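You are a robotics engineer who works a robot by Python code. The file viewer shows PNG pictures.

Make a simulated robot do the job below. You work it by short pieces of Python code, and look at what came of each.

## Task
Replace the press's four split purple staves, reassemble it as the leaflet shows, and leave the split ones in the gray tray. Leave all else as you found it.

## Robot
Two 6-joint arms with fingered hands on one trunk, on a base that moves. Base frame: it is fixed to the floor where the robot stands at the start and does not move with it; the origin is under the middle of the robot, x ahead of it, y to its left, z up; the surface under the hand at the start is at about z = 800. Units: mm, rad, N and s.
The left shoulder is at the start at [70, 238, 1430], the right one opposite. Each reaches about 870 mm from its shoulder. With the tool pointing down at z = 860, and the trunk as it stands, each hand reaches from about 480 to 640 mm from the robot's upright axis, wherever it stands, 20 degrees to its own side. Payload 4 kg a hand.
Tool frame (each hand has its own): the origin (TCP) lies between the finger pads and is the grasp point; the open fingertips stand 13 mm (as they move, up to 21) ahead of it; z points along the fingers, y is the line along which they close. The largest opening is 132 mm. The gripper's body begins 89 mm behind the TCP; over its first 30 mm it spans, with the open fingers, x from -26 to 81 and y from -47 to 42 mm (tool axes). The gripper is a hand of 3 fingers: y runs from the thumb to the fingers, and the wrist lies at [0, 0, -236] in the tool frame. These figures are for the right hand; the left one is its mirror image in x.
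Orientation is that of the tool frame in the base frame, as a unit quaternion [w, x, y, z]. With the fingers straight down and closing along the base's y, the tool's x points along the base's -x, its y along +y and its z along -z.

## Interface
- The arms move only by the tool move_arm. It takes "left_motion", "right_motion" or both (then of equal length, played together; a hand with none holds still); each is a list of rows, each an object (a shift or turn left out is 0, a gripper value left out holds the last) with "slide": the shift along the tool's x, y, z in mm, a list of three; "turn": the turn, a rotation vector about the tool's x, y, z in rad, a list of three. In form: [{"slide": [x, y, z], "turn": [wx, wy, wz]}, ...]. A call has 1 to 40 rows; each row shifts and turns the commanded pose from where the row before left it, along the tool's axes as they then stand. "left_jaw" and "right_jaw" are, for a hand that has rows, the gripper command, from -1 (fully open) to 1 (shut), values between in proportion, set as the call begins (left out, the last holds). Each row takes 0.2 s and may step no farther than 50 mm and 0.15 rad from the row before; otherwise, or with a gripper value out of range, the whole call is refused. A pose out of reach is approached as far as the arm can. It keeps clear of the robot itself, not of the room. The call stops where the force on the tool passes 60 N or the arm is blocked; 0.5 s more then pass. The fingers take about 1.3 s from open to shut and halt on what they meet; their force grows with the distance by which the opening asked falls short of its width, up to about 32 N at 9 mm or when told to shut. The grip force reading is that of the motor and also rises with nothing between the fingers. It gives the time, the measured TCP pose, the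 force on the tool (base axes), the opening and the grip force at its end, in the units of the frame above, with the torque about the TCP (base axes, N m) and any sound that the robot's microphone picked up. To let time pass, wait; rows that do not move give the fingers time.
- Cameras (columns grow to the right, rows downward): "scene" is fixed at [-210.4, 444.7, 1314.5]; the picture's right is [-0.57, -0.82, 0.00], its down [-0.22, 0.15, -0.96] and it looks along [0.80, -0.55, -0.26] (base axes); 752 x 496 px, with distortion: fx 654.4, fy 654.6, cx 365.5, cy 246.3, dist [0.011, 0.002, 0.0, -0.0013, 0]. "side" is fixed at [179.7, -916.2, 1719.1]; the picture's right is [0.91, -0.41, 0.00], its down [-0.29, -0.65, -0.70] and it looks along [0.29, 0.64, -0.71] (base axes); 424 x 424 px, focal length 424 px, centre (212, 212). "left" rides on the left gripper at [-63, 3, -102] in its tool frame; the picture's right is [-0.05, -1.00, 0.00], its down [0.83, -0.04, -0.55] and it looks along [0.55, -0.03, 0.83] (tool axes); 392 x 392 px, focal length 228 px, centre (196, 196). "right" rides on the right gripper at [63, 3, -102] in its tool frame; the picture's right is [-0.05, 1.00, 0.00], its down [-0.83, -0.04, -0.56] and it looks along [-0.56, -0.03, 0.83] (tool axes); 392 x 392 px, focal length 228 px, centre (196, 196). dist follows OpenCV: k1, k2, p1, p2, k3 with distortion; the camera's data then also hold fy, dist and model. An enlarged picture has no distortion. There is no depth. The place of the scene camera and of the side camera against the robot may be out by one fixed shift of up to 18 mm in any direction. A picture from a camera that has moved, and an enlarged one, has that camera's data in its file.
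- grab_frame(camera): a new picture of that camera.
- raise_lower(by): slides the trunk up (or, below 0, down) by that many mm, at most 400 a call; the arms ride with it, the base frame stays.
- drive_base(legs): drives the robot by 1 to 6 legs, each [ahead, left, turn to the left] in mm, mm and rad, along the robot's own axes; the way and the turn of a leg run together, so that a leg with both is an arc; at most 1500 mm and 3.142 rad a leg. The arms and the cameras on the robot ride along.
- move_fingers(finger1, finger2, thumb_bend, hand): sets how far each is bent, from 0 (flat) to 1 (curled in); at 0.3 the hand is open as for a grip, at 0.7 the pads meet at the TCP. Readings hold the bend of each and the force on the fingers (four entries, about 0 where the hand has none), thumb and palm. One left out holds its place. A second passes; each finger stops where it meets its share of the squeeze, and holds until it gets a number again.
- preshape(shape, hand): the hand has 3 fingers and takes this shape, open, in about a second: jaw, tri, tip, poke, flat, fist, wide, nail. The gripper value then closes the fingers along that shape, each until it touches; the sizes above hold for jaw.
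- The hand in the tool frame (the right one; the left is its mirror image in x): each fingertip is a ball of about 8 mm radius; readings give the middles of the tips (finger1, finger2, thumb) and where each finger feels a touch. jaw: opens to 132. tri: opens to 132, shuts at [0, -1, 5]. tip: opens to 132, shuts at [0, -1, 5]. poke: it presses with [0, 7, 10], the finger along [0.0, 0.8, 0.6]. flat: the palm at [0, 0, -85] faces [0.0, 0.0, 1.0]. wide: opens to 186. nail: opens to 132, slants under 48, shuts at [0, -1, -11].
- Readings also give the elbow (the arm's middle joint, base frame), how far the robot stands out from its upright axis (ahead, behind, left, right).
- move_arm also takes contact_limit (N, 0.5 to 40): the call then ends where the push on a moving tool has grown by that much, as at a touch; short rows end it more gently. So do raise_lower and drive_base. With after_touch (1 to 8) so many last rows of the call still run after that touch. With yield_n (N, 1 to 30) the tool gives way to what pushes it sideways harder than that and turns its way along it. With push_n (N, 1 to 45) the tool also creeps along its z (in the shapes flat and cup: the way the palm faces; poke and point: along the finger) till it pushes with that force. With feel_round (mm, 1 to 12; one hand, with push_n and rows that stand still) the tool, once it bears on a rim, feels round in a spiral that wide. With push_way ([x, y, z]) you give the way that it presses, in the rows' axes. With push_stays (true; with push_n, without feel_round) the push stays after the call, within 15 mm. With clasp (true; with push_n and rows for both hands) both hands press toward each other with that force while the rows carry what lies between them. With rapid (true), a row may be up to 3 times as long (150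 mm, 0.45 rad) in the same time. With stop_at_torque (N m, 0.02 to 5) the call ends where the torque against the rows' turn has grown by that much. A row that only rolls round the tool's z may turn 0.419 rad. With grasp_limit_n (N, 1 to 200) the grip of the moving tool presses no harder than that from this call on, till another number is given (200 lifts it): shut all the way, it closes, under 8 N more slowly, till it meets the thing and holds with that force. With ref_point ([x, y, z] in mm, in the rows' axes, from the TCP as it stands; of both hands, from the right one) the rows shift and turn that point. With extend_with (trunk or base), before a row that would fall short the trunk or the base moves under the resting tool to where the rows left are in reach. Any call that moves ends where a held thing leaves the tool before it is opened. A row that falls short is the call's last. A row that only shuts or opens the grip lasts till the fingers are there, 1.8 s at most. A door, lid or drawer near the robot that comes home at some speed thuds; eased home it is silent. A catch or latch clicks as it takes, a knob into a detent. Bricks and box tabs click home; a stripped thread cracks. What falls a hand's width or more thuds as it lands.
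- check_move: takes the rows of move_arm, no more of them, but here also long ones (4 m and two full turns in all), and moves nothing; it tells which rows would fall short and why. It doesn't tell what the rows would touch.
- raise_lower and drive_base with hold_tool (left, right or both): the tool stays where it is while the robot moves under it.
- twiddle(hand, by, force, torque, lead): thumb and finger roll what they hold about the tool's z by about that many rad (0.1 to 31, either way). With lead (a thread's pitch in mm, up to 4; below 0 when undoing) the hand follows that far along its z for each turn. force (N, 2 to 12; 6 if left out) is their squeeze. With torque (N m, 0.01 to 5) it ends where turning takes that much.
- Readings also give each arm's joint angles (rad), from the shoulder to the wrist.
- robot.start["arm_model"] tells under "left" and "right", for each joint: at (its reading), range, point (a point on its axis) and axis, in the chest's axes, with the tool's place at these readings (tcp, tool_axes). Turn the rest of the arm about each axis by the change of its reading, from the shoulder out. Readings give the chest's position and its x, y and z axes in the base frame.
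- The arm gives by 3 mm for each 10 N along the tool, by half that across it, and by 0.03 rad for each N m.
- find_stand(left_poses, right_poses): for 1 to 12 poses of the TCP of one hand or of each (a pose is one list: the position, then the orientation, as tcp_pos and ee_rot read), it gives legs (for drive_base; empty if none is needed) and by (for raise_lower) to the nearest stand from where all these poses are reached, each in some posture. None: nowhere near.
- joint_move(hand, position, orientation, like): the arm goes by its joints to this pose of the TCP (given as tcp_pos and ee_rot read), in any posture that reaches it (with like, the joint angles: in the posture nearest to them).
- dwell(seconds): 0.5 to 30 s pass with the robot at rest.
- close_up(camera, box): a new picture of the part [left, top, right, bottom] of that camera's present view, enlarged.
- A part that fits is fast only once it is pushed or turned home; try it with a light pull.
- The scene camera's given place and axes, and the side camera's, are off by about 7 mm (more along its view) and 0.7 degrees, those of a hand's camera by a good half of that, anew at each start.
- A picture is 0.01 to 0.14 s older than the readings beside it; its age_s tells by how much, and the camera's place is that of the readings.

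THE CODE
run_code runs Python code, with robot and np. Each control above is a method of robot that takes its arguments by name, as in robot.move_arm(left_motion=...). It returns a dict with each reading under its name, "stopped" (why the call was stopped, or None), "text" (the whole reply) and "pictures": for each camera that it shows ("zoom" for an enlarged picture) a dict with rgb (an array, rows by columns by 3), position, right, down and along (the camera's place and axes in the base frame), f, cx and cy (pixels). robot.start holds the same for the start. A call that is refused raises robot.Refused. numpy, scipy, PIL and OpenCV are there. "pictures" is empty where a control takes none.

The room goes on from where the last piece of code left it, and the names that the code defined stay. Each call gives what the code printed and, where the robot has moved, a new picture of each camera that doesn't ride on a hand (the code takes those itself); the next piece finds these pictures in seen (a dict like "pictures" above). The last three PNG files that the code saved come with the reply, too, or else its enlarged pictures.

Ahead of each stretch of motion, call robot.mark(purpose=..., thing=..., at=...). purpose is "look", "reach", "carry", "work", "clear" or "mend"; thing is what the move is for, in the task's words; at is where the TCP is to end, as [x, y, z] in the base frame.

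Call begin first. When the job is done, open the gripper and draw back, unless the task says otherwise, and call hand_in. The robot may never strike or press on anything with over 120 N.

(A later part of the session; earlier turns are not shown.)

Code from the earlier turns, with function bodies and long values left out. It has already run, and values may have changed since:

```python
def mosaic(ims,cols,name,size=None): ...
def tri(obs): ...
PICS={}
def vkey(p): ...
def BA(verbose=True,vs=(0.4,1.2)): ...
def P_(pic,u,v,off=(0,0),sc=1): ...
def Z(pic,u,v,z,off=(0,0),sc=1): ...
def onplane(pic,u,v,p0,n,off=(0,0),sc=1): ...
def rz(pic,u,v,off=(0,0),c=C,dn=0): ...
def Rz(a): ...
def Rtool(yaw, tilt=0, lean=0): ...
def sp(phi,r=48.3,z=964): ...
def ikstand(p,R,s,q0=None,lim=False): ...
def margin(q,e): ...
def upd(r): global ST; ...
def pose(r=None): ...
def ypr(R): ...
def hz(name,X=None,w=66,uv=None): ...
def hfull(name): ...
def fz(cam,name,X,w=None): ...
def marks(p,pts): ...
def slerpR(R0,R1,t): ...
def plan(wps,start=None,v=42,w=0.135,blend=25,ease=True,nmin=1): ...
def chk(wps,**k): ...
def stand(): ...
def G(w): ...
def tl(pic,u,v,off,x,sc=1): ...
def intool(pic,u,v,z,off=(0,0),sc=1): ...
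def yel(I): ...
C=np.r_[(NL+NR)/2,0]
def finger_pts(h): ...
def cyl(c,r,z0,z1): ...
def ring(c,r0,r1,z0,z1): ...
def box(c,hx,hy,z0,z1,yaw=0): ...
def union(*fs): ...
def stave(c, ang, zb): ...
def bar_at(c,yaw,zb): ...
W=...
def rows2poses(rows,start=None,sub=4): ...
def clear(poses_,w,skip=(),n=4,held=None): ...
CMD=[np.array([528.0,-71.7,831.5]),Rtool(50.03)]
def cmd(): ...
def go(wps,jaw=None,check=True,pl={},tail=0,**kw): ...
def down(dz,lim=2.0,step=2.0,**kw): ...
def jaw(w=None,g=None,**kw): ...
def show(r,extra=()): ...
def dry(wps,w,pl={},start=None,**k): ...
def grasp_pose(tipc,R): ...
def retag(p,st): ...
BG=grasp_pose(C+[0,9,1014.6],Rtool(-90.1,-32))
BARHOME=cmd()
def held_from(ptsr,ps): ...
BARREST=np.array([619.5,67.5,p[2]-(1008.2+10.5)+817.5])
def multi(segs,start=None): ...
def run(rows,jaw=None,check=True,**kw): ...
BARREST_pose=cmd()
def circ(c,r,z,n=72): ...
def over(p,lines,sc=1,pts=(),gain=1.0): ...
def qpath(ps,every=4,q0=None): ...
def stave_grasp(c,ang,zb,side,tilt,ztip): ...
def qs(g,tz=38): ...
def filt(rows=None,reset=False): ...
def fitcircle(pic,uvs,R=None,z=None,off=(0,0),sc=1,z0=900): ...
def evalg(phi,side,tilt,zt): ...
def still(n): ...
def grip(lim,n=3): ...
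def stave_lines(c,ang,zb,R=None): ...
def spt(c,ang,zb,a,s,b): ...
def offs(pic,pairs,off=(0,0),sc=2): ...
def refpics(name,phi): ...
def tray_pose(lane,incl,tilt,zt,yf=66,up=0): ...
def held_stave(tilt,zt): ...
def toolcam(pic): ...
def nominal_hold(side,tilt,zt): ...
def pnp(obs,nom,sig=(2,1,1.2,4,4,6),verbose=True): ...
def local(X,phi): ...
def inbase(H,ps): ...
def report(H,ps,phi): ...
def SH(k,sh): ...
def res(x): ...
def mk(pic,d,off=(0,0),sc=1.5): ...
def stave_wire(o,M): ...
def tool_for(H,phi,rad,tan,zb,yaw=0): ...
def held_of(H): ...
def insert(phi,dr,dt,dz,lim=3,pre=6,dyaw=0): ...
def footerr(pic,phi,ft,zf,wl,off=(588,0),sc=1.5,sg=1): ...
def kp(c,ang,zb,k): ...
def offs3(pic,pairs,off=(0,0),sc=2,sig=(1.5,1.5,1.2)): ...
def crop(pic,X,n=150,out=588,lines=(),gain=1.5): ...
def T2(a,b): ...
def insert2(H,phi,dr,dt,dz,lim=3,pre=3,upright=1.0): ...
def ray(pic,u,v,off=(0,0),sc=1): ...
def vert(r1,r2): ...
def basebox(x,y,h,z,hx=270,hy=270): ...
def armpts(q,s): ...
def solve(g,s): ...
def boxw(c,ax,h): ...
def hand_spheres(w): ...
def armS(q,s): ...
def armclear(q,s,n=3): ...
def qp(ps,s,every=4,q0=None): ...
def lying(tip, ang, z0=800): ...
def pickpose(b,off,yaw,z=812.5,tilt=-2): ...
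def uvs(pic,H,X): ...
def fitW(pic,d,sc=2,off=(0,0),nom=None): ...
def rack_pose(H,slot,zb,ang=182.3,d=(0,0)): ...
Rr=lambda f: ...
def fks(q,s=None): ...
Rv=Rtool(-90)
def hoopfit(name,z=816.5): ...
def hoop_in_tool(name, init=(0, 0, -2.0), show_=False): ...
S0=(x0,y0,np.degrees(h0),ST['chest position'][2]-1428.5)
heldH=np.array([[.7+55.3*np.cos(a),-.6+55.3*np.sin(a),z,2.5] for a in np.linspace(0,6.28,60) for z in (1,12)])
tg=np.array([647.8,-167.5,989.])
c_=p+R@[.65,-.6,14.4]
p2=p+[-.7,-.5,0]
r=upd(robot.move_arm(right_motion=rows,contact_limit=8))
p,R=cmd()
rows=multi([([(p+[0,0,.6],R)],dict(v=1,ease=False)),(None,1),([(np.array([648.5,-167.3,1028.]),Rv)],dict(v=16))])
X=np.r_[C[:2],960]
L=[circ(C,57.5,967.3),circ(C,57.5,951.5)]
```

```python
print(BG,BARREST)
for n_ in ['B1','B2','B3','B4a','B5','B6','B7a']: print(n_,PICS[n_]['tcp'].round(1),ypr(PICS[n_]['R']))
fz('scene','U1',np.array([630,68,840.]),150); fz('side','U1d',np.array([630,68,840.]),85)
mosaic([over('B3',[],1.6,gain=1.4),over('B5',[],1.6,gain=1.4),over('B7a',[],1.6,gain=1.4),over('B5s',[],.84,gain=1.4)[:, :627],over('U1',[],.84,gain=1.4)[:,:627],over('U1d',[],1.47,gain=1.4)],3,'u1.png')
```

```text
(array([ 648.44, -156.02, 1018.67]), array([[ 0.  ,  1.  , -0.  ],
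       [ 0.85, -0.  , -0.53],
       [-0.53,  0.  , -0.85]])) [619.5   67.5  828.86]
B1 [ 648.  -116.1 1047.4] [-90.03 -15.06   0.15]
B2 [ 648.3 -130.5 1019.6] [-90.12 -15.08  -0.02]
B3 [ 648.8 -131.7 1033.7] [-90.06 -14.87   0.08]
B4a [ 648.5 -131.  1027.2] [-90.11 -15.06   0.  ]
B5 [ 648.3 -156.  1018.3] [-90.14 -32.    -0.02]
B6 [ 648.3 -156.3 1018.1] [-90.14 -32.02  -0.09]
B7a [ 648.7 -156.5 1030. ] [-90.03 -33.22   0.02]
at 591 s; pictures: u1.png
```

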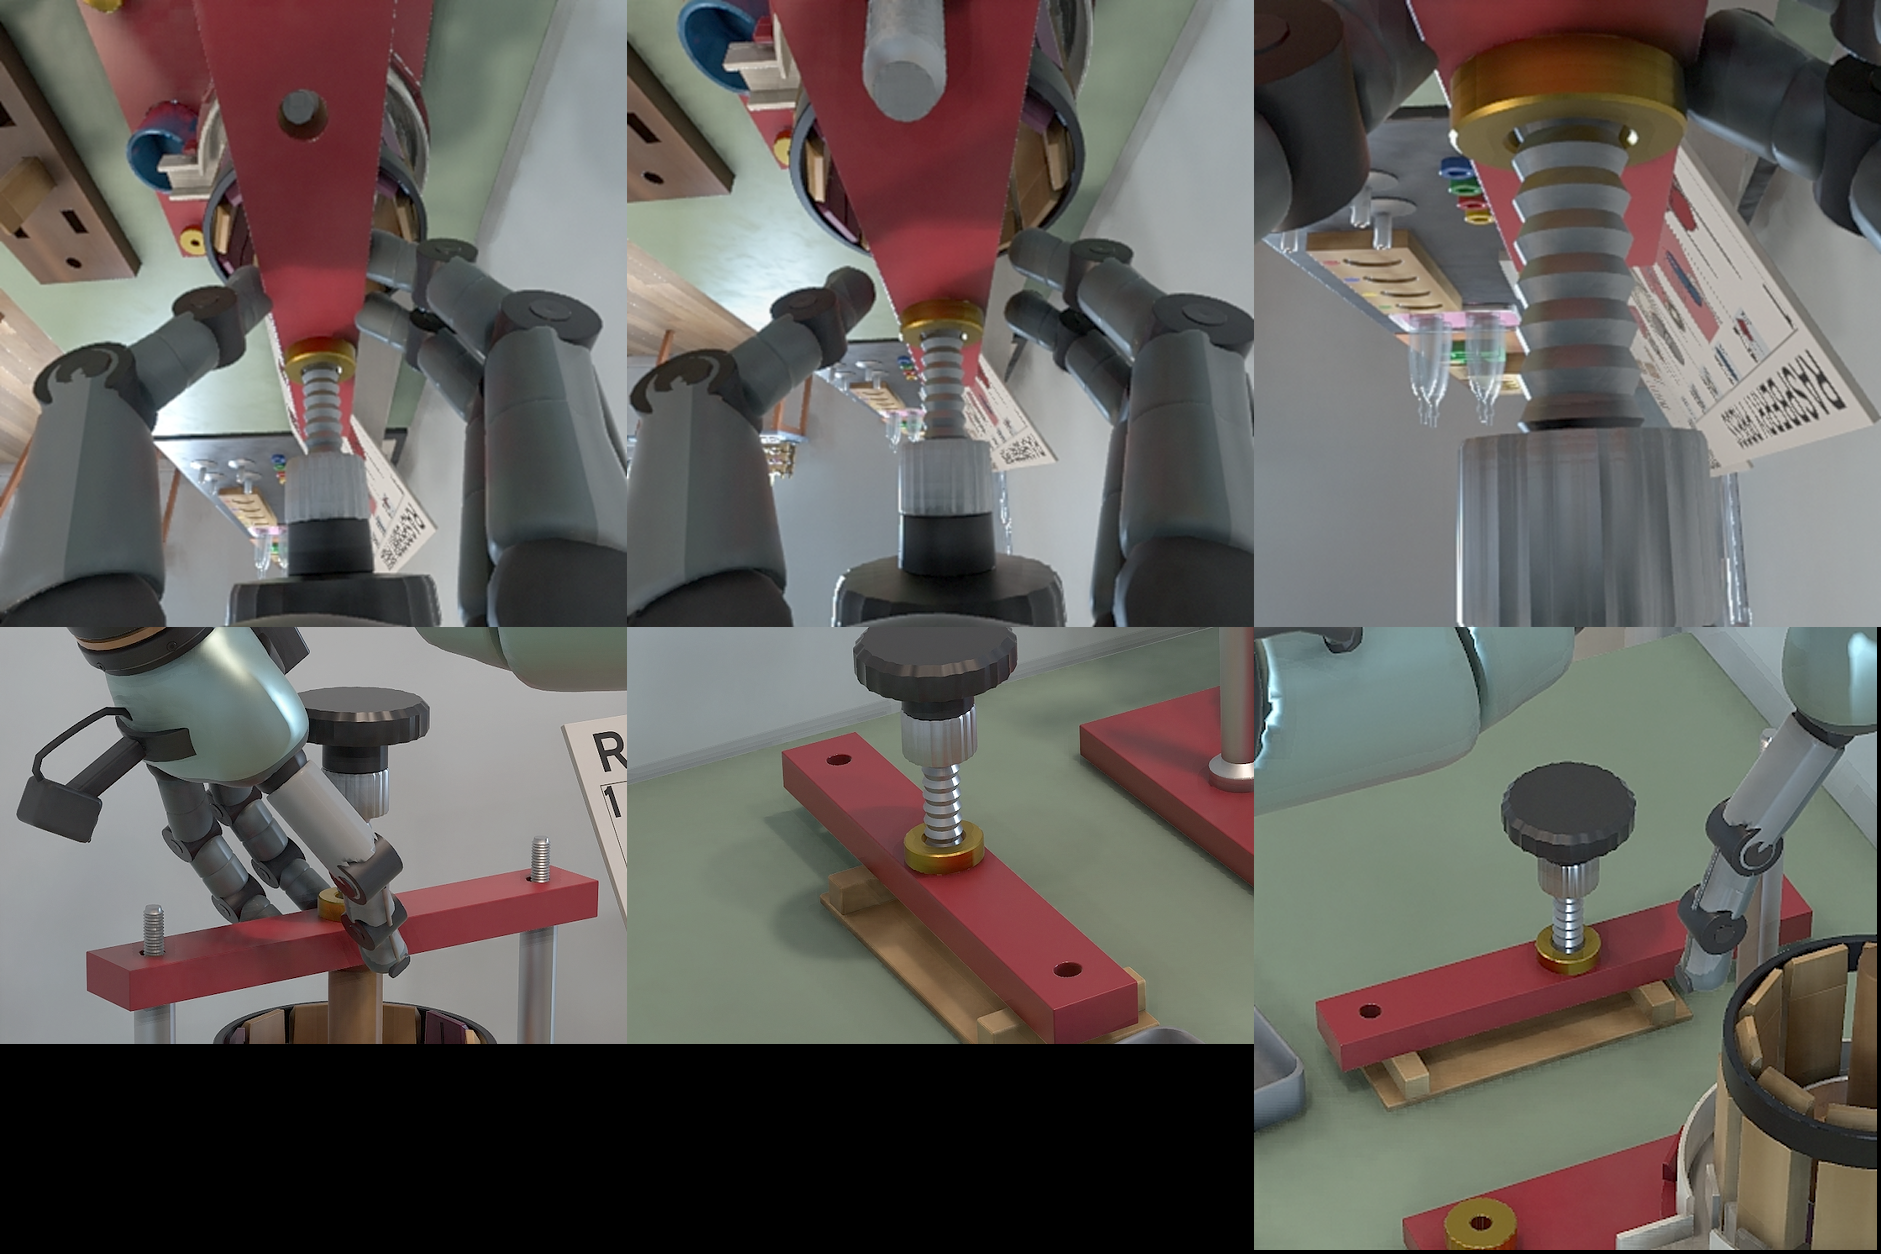

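View /workdir/runs/start0/u1.png

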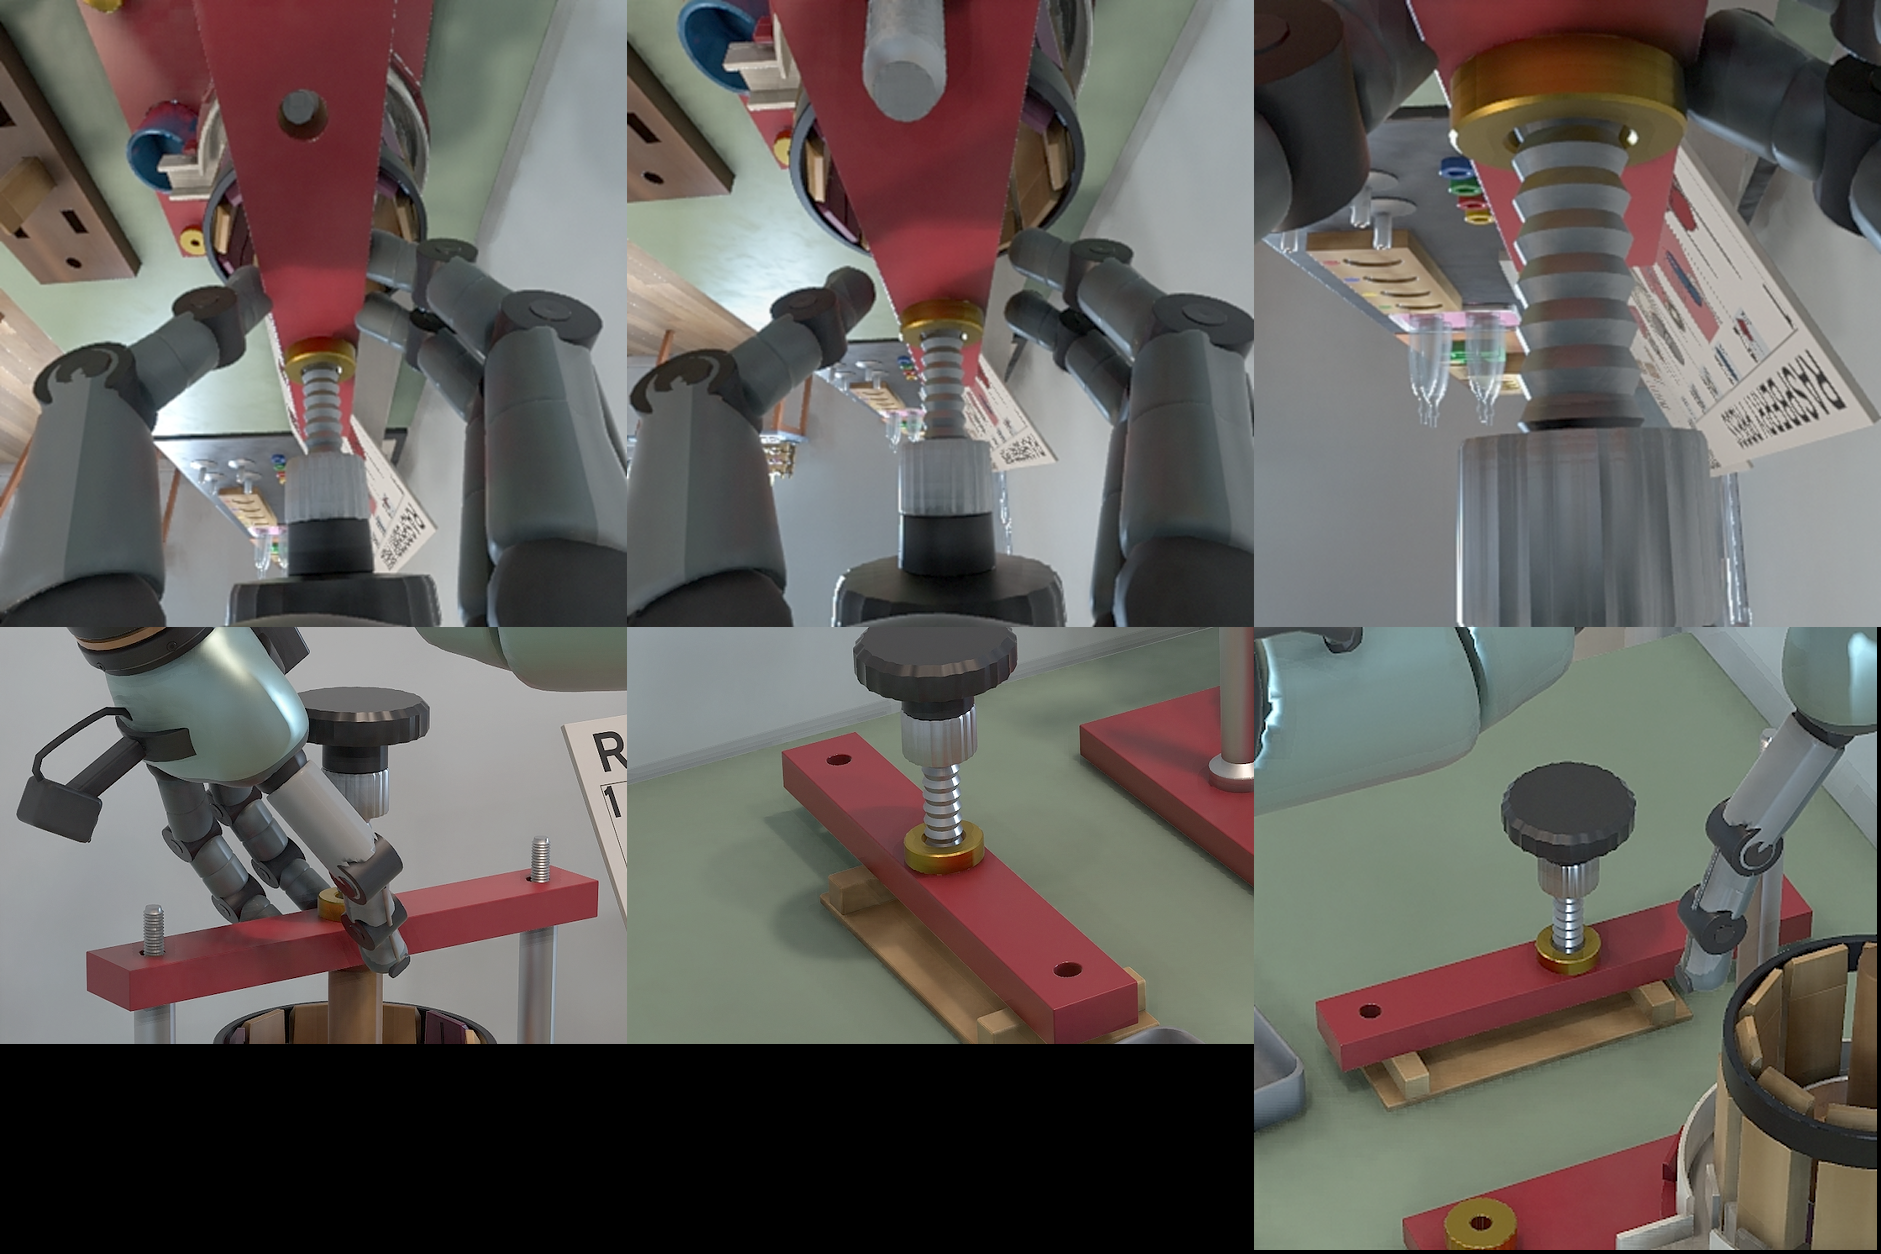

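```python
def barwire(c,yaw,zb,M=None):
    M=Rz(yaw) if M is None else M; o=np.r_[c[:2],zb]   # local y along the bar
    V=lambda i,j,k:o+M@[i*15.9,j*115,k*16.3]
    L=[np.array([V(-1,-1,k),V(1,-1,k),V(1,1,k),V(-1,1,k),V(-1,-1,k)]) for k in (0,1)]+[np.array([V(i,j,0),V(i,j,1)]) for i in (-1,1) for j in (-1,1)]
    L+=[o+(circ([0,j*95.15],5,16.3))@M.T for j in (-1,1)]
    return L
hA=tri([P_('U1',839,760,(627,627),.84),P_('U1d',1370,1011,(1254,627),1.47)]) if False else None
hn=Z('U1',1068,969,831.6,(627,627),.84); hf=Z('U1',839,760,831.6,(627,627),.84); hn2=Z('U1d',1370,1011,831.6,(1254,627),1.47)
print(hn,hn2,hf,np.linalg.norm(hf-hn))
bc=(hn+hf)/2; byaw=np.degrees(np.arctan2(*(hf-hn)[1::-1]))+90; print(bc,byaw)
gB=(BARREST_pose[0]+[0,0,-.3],Rtool(byaw-90,-32)); print(gB[0]+gB[1]@[0,0,4.8]-bc)
print(BARHOME[0]+BARHOME[1]@[0,0,4.8]-np.r_[C[:2],1021.8])
hovB=(gB[0]-gB[1][:,2]*40,gB[1])
wps=[(np.array([610,-135,1050.]),Rtool(-80,-4)),(np.array([565,-30,1010.]),Rtool(-45,-18)),(np.array([565,55,915.]),Rtool(-6,-31)),hovB]
rows=dry(wps,48,pl=dict(v=40,w=.13),n=5); print(clear(rows2poses(rows,cmd())[:24],126,n=3)); print(qp(rows2poses(rows,cmd()),S0,8))
print(robot.check_move(right_motion=rows)['text'][:300])
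print(clear([(gB[0]-gB[1][:,2]*t_,gB[1]) for t_ in np.linspace(40,0,10)],48))
mosaic([over('U1',barwire(bc,byaw,815.3),1.4,gain=1.4),over('U1d',barwire(bc,byaw,815.3),2,gain=1.4)],2,'u2.png')
```

```text
[536.03  68.02 831.6 ] [534.45  71.35 831.6 ] [726.31  65.98 831.6 ] 190.2869946317067
[631.17  67.   831.6 ] 89.38594344913602
[-9.03  1.2  -7.78]
[ 0.05  8.44 -7.47]
16 rows [(5.6, 'bar', 'f2tip', 55), (8.4, 'postL', 'f2', 19), (22.5, 'stem', 'f2tip', 2), (36.2, 'rest', 'f1tip', 64), (42.9, 'table', 'f1tip', 64)]
[(-1.8, 'postL', 'f2tip', 18), (46.2, 'stem', 'f2tip', 6), (47.4, 's162', 'thtip', 0)]
[[ 648.34 -166.79 1027.71    0.36    0.71    0.      1.28    0.66   -1.7     0.24    0.    136.1 ]
 [ 616.27 -139.09 1045.26    0.27    0.69    0.      1.52    0.62   -1.81    0.23    0.    169.3 ]
 [ 594.98  -99.95 1036.65    0.22    0.55    0.      1.66    0.4    -1.86    0.06    0.    202.2 ]
 [ 578.36  -61.18 1021.88    0.17    0.37    0.      1.75    0.14   -1.86   -0.18    0.    200.7 ]
 [ 565.25  -24.45 1003.36    0.11    0.19    0.      1.79   -0.11   -1.77   -0.43    0.    206.2 ]
 [ 565.      4.48  971.46    0.04    0.08    0.      1.76   -0.24   -1.55   -0.64    0.    200.8 ]
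 [ 565.     33.25  939.31   -0.01    0.      0.      1.7    -0.31   -1.31   -0.83    0.    199.9 ]
 [ 578.04   60.25  894.23   -0.     -0.02    0.      1.52   -0.32   -1.05   -0.98    0.    186.2 ]
 [ 598.4    68.45  861.81    0.08   -0.      0.      1.32   -0.3    -0.91   -1.      0.    153.2 ]]
every row is in reach
right fingertips at the last pose, as now bent (base frame): [[592.0, 139.0, 850.0], [613.0, 139.0, 862.0], [600.0, -4.0, 858.0]]
[(2.3, 'rest', 'f1tip', 9), (5.7, 'bar', 'palm', 9), (9.0, 'table', 'f1tip', 9), (44.0, 'tray', 'cam', 9)]
at 591 s; pictures: scene, side
```

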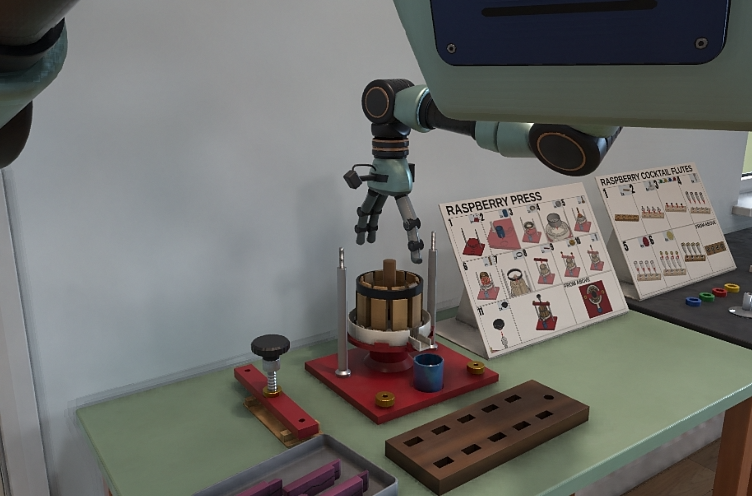

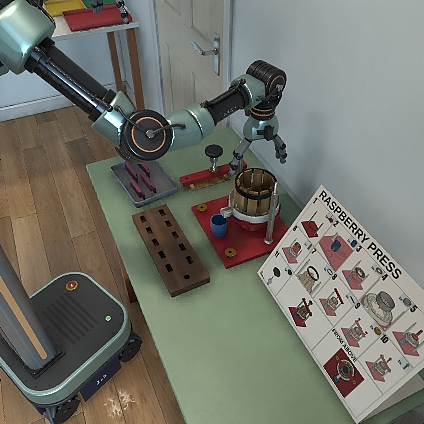

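View /workdir/runs/start0/u2.png

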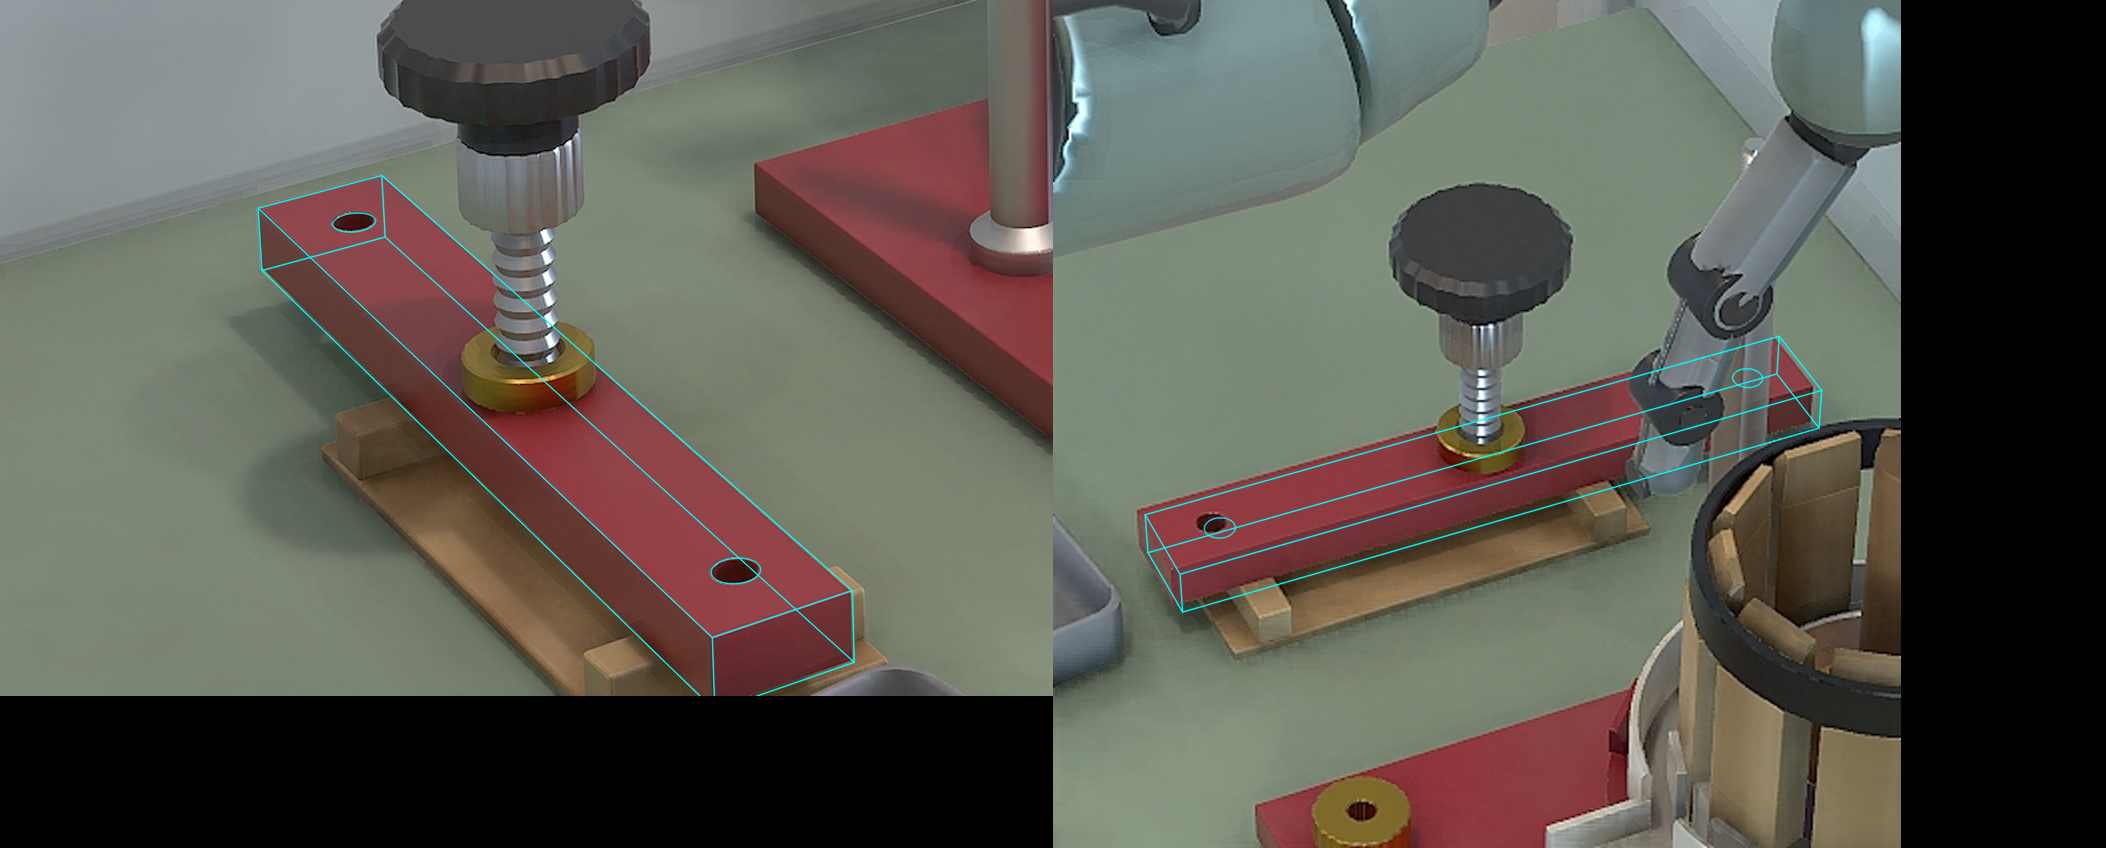

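```python
bc=np.array([628.3,68.4,833.3]); byaw=89.37
W['bar']=bar_at(bc,byaw,819.3)
Rb=Rtool(byaw-90,-32); gB=(bc+Rz(byaw-90)@[-8.5,0,-8.1]-Rb@[0,0,4.8],Rb); print(gB[0])
hovB=(gB[0]-Rb[:,2]*32,Rb)
wps=[(np.array([590,-150,1046.]),Rtool(-82,-4)),(np.array([543,-45,1005.]),Rtool(-45,-18)),(np.array([550,58,925.]),Rtool(-4,-31)),(gB[0]-Rb[:,2]*70,Rb),hovB]
rows=dry(wps,48,pl=dict(v=40,w=.13,blend=20),n=5); c_=clear(rows2poses(rows,cmd())[:26],126,n=3); print(c_)
t=robot.check_move(right_motion=rows)['text']; print(t[:300])
if 'fall short' not in t and c_[0][0]>12:
    robot.mark(purpose='reach',thing='crossbar',at=list(map(float,gB[0])))
    run(rows,jaw=G(48))
    hfull('U3'); fz('scene','U3s',bc+[-10,0,20],125); fz('side','U3d',bc+[-10,0,20],70)
    L=barwire(bc,byaw,817)
    mosaic([over('U3',L,2,gain=1.4),over('U3s',L,1.2,gain=1.4),over('U3d',L,1.8,gain=1.4)],3,'u3.png')
```

```text
[617.26  68.52 829.27]
17 rows [(12.6, 'bar', 'f1tip', 68), (20.2, 'stem', 'f2tip', 3), (29.4, 'postL', 'f2', 20), (30.8, 'rest', 'f1tip', 68), (37.5, 'table', 'f1tip', 68)]
[(1.7, 'postL', 'f2tip', 20), (32.6, 'stem', 'f2tip', 9), (47.4, 's162', 'thtip', 0)]
every row is in reach
right fingertips at the last pose, as now bent (base frame): [[594.0, 139.0, 845.0], [615.0, 139.0, 857.0], [602.0, -4.0, 852.0]]
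at 591 s; pictures: scene, side
```

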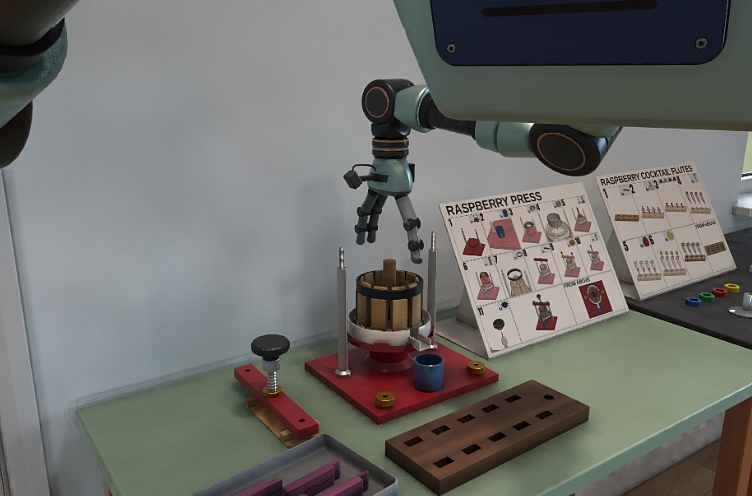

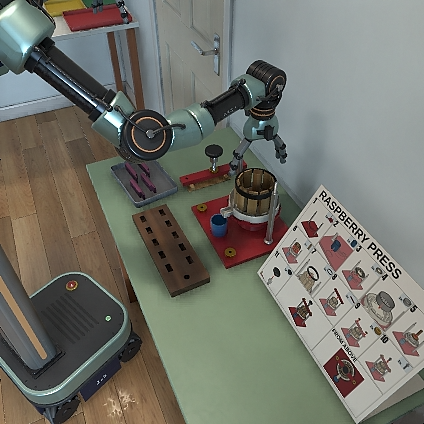

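View /workdir/runs/start0/u3.png

```text
The path /workdir/runs/start0/u3.png does not exist. Please provide a valid path.
```

```python
wps=[(np.array([575,-158,1042.]),Rtool(-82,-4)),(np.array([528,-60,1005.]),Rtool(-48,-17)),(np.array([548,56,925.]),Rtool(-4,-31)),(gB[0]-Rb[:,2]*70,Rb),hovB]
rows=dry(wps,48,pl=dict(v=40,w=.13,blend=20),n=5); c_=clear(rows2poses(rows,cmd())[:26],126,n=3); print(c_)
t=robot.check_move(right_motion=rows)['text']; print(t[:100])
if 'fall short' not in t and c_[0][0]>12:
    robot.mark(purpose='reach',thing='crossbar',at=list(map(float,gB[0])))
    run(rows,jaw=G(48))
    hfull('U3'); fz('scene','U3s',bc+[-10,0,20],125); fz('side','U3d',bc+[-10,0,20],70)
    L=barwire(bc,byaw,817)
    mosaic([over('U3',L,1.7,gain=1.4),over('U3s',L,1.0,gain=1.4),over('U3d',L,1.55,gain=1.4)],3,'u3.png')
```

```text
17 rows [(12.6, 'bar', 'f1tip', 68), (18.6, 'stem', 'f2tip', 4), (30.8, 'rest', 'f1tip', 68), (37.5, 'table', 'f1tip', 68), (44.6, 'postL', 'f1', 17)]
[(19.7, 'postL', 'f1tip', 17), (25.5, 'stem', 'f2tip', 9), (47.0, 's342', 'f2tip', 2)]
every row is in reach
right fingertips at the last pose, as now bent (base frame): [[594.0, 139.0, 8
t 595.6 stop: None | pos [601.8  67.  854.7] ypr [ -0.8  -32.16   0.13] F [-0.3, 0.2, -0.2] T [-0.03, -0.05, -0.01] w 49.0 gf 0.1
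   q [0.077, -0.012, 0.0, 1.306, -0.318, -0.888, -0.986] chest z 1461.9 tips [[11.6, 31.9, 5.2], [-11.5, 32.4, 4.9], [-1.0, -33.2, 4.2]] ff [0.2, 0.0, 0.0, 0.0, 0.0, 0.1]
   rows 17 err [ 1.5  -1.71 -1.71]
at 596 s; pictures: scene, side
```

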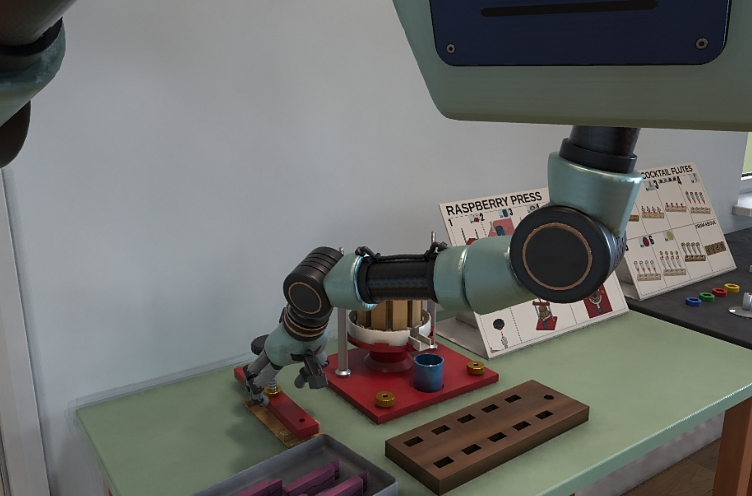

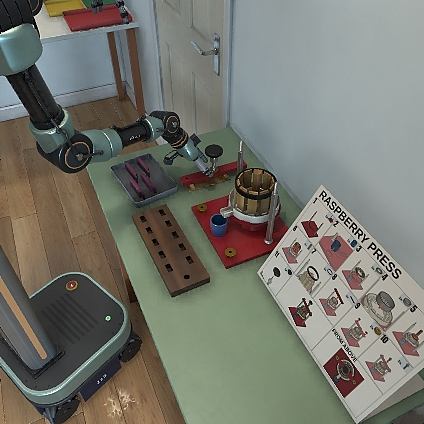

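View /workdir/runs/start0/u3.png

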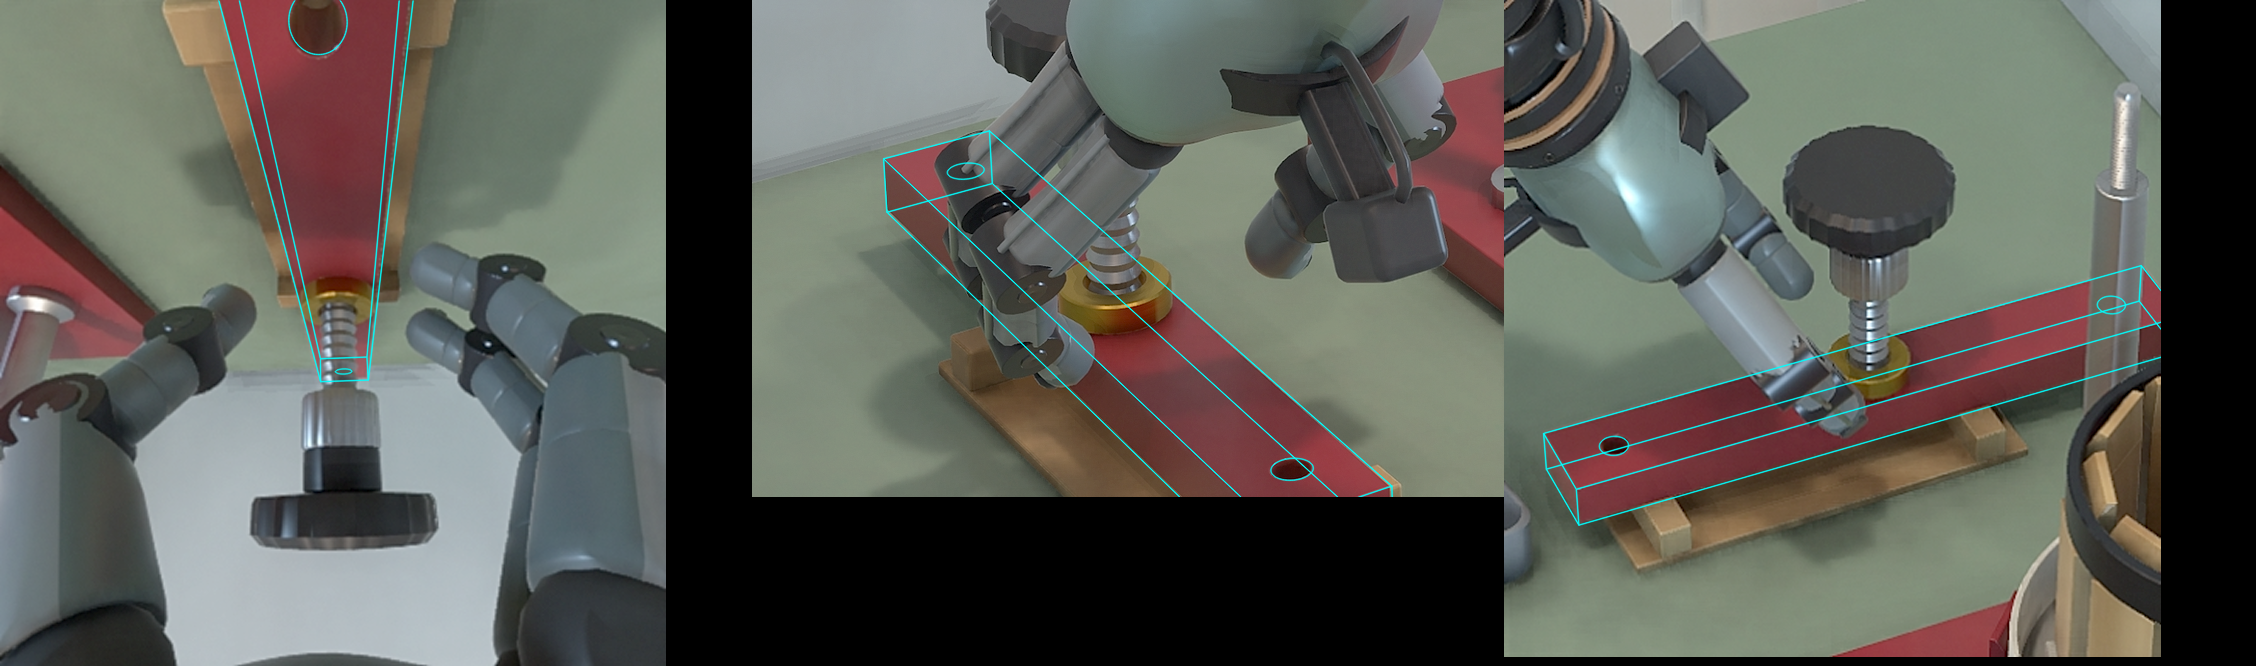

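```python
go([(gB[0]+[.6,0,0],Rb)],pl=dict(v=8),contact_limit=4)
hfull('U4'); hz('U4a',uv=(200,225),w=110); fz('scene','U4s',bc+[-10,0,-5],70); fz('side','U4d',bc+[-10,0,-5],40)
p,R=pose(); tips=[p+R@np.array(t_) for t_ in ST['right_fingertips']]; print([(t_-bc).round(1) for t_ in tips], cmd()[0]-gB[0])
L=barwire(bc,byaw,817)
LB=barwire(C,0,1005.5)
mosaic([over('U4',L,1.8,gain=1.4),over('B5',LB,1.8,gain=1.4),over('U4s',L,.94,gain=1.4,pts=tips),over('U4d',L,1.66,gain=1.4,pts=tips)],2,'u4.png')
```

```text
t 597.4 stop: None | pos [616.7  69.5 830.4] ypr [ -0.45 -32.16   0.11] F [0.3, -0.3, 0.0] T [0.05, 0.0, -0.01] w 49.0 gf 0.1
   q [0.157, 0.002, 0.0, 1.121, -0.325, -0.787, -0.958] chest z 1461.9 tips [[11.6, 31.9, 5.2], [-11.5, 32.4, 4.9], [-1.0, -33.2, 4.2]] ff [0.0, 0.0, 0.0, 0.0, 0.1, 0.0]
   rows 6 err [-1.16  0.98  1.13]
[array([-18.4,  33. , -13.5]), array([ 1. , 33.4, -1. ]), array([ -8.8, -32.1,  -5.9])] [0.04 0.47 0.54]
at 597 s; pictures: scene, side, u4.png
```

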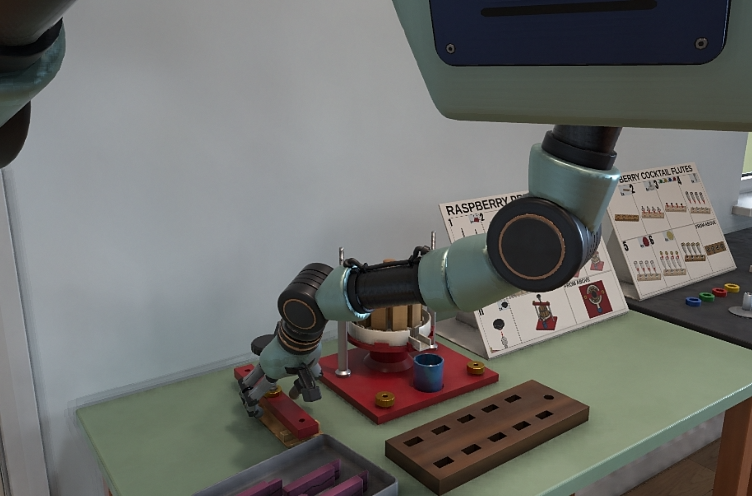

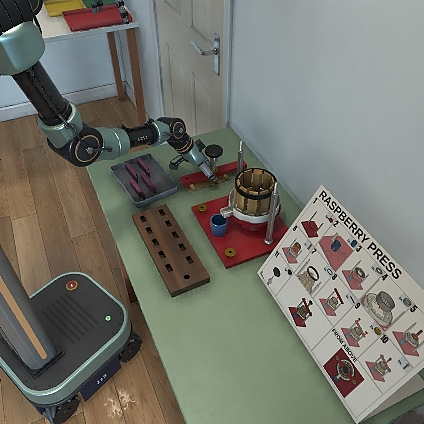

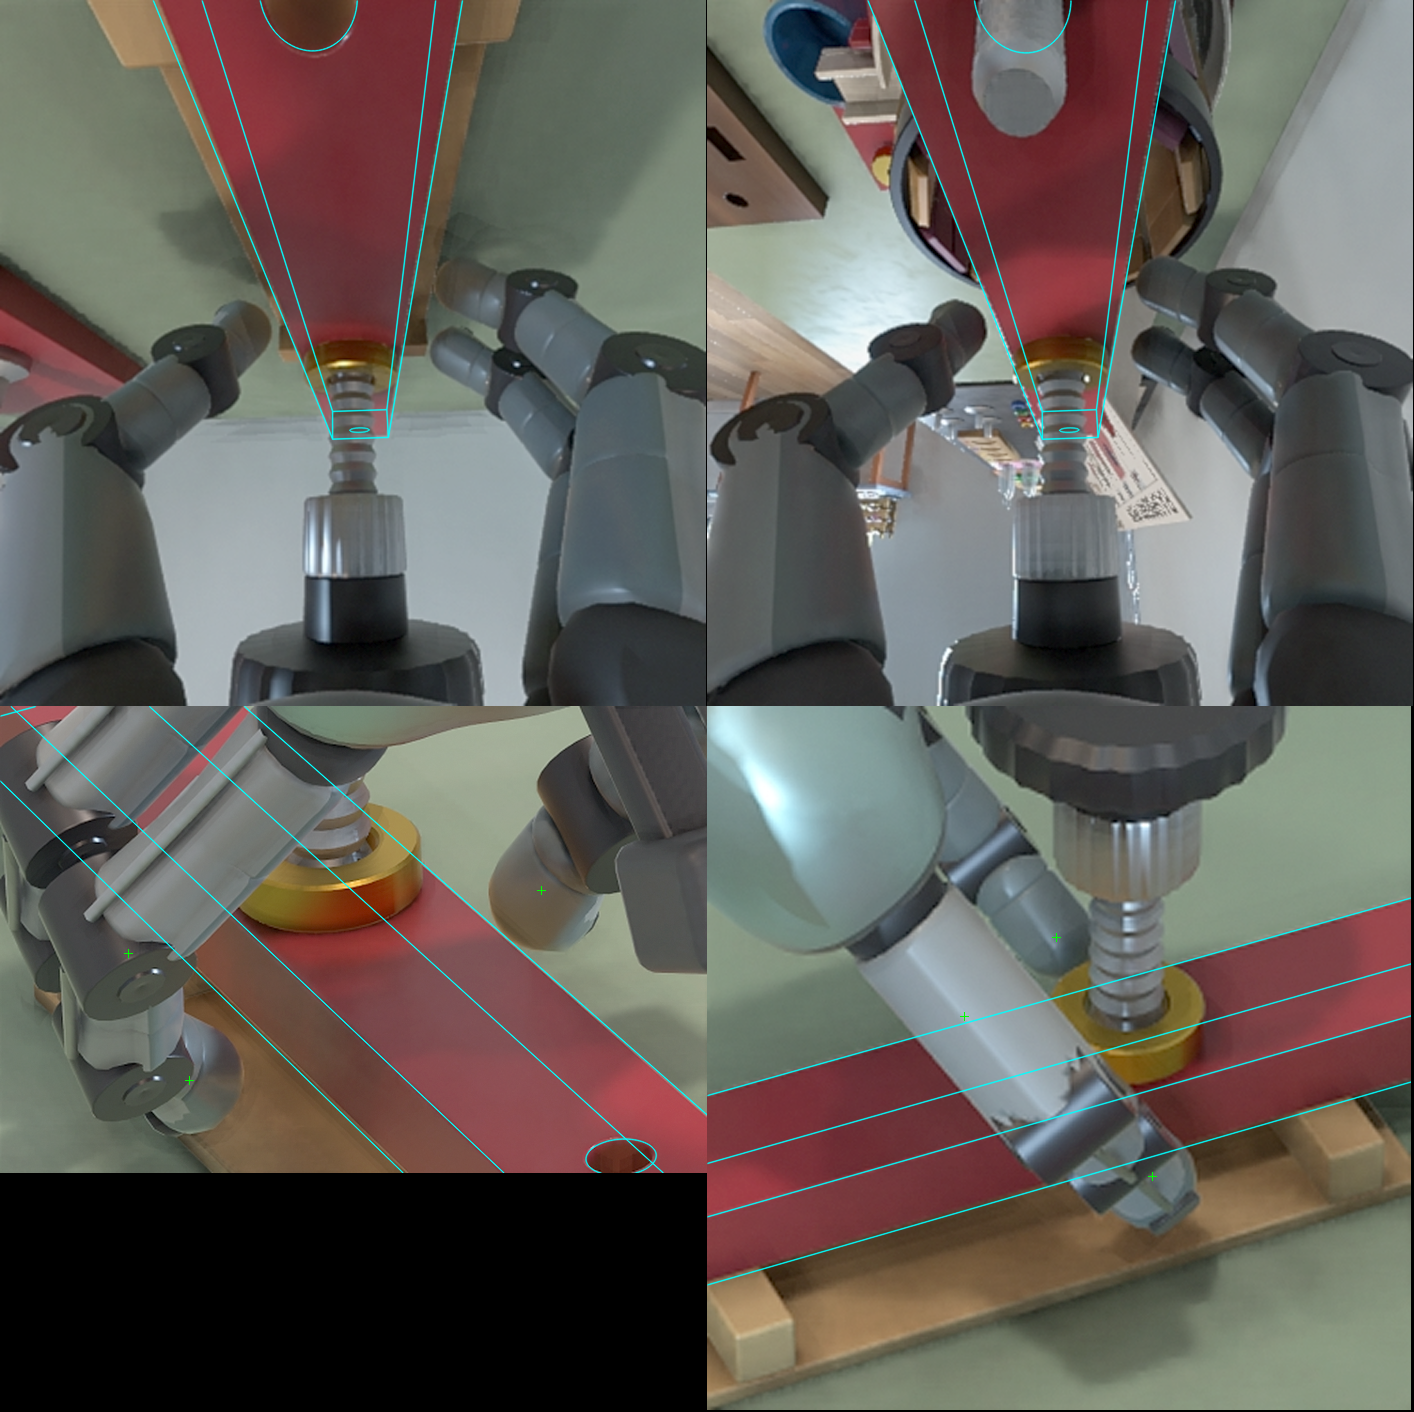

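View /workdir/runs/start0/u4.png

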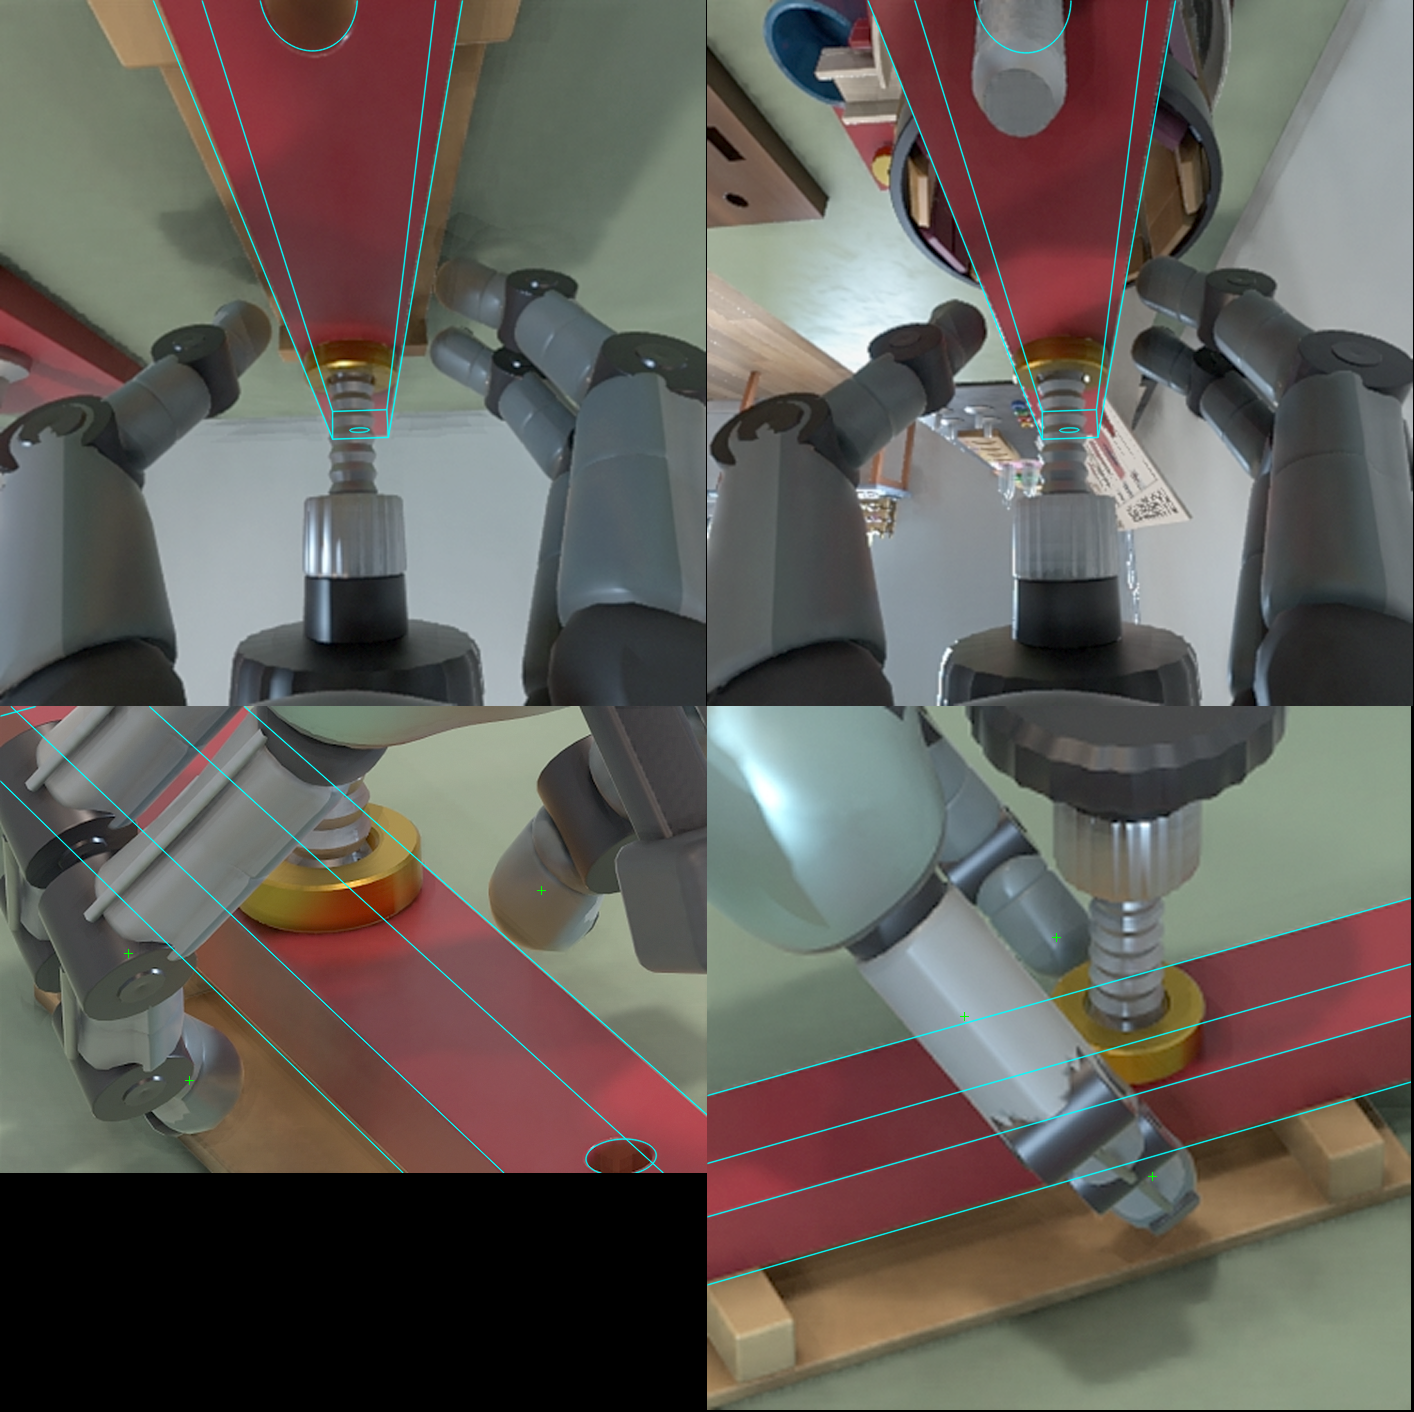

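```python
p,R=cmd()
rows=multi([([(p+[0,-.8,-.8],R)],dict(v=1.5,ease=False)),(None,4)])
run(rows,jaw=G(16),grasp_limit_n=200)
hfull('U5')
robot.mark(purpose='carry',thing='crossbar',at=list(map(float,BARHOME[0])))
p,R=cmd(); PB0=(p.copy(),R.copy())
Rc=Rtool(byaw-90,-33.2)
go([(p+[0,0,15],Rc)],pl=dict(v=4,ease=False),tail=2)
hfull('U6'); hz('U6a',uv=(200,225),w=110); fz('scene','U6s',bc+[0,0,25],150); fz('side','U6d',bc+[0,0,25],85)
L=barwire(bc,byaw,817+13.5)
mosaic([over('U5',[],1.8,gain=1.4),over('U6',[],1.8,gain=1.4),over('U6s',L,1.15,gain=1.4),over('U6d',L,2,gain=1.4)],2,'u6.png')
```

```text
t 599.3 stop: None | pos [617.5  67.9 827.9] ypr [ -0.32 -31.94   0.15] F [-0.1, 0.3, 1.6] T [0.07, -0.01, 0.0] w 29.4 gf 32.5
   q [0.155, 0.003, 0.0, 1.121, -0.319, -0.785, -0.962] chest z 1462.3 tips [[11.6, 21.3, 4.5], [-12.1, 20.7, 5.3], [-0.3, -22.8, 3.6]] ff [14.3, 14.5, 0.1, 0.0, 28.3, 0.0]
    right_mean force : [0.38, 0.45, 0.05]
    right_touch : [[11.7, 16.2, 3.9], [-10.4, 15.8, 4.6], [0.2, -15.5, 2.2]]
   rows 5 err [ 0.2  -0.29 -1.12]
t 600.6 stop: None | pos [616.3  68.6 844.5] ypr [ -0.43 -33.1   -0.25] F [-0.8, 0.8, -2.1] T [0.03, -0.07, 0.01] w 28.5 gf 32.2
   q [0.122, 0.002, 0.0, 1.21, -0.318, -0.82, -0.972] chest z 1462.4 tips [[11.5, 22.2, 5.0], [-12.0, 18.5, 4.8], [0.0, -21.0, 2.8]] ff [15.1, 12.7, 0.0, 0.0, 26.7, 0.0]
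    right_mean force : [0.29, 0.19, -3.1]
    right_touch : [[12.4, 17.5, 4.8], [-11.4, 14.0, 7.7], [0.6, -15.8, 2.7]]
   rows 6 err [-1.07  0.51  0.88]
at 601 s; pictures: scene, side, u6.png
```

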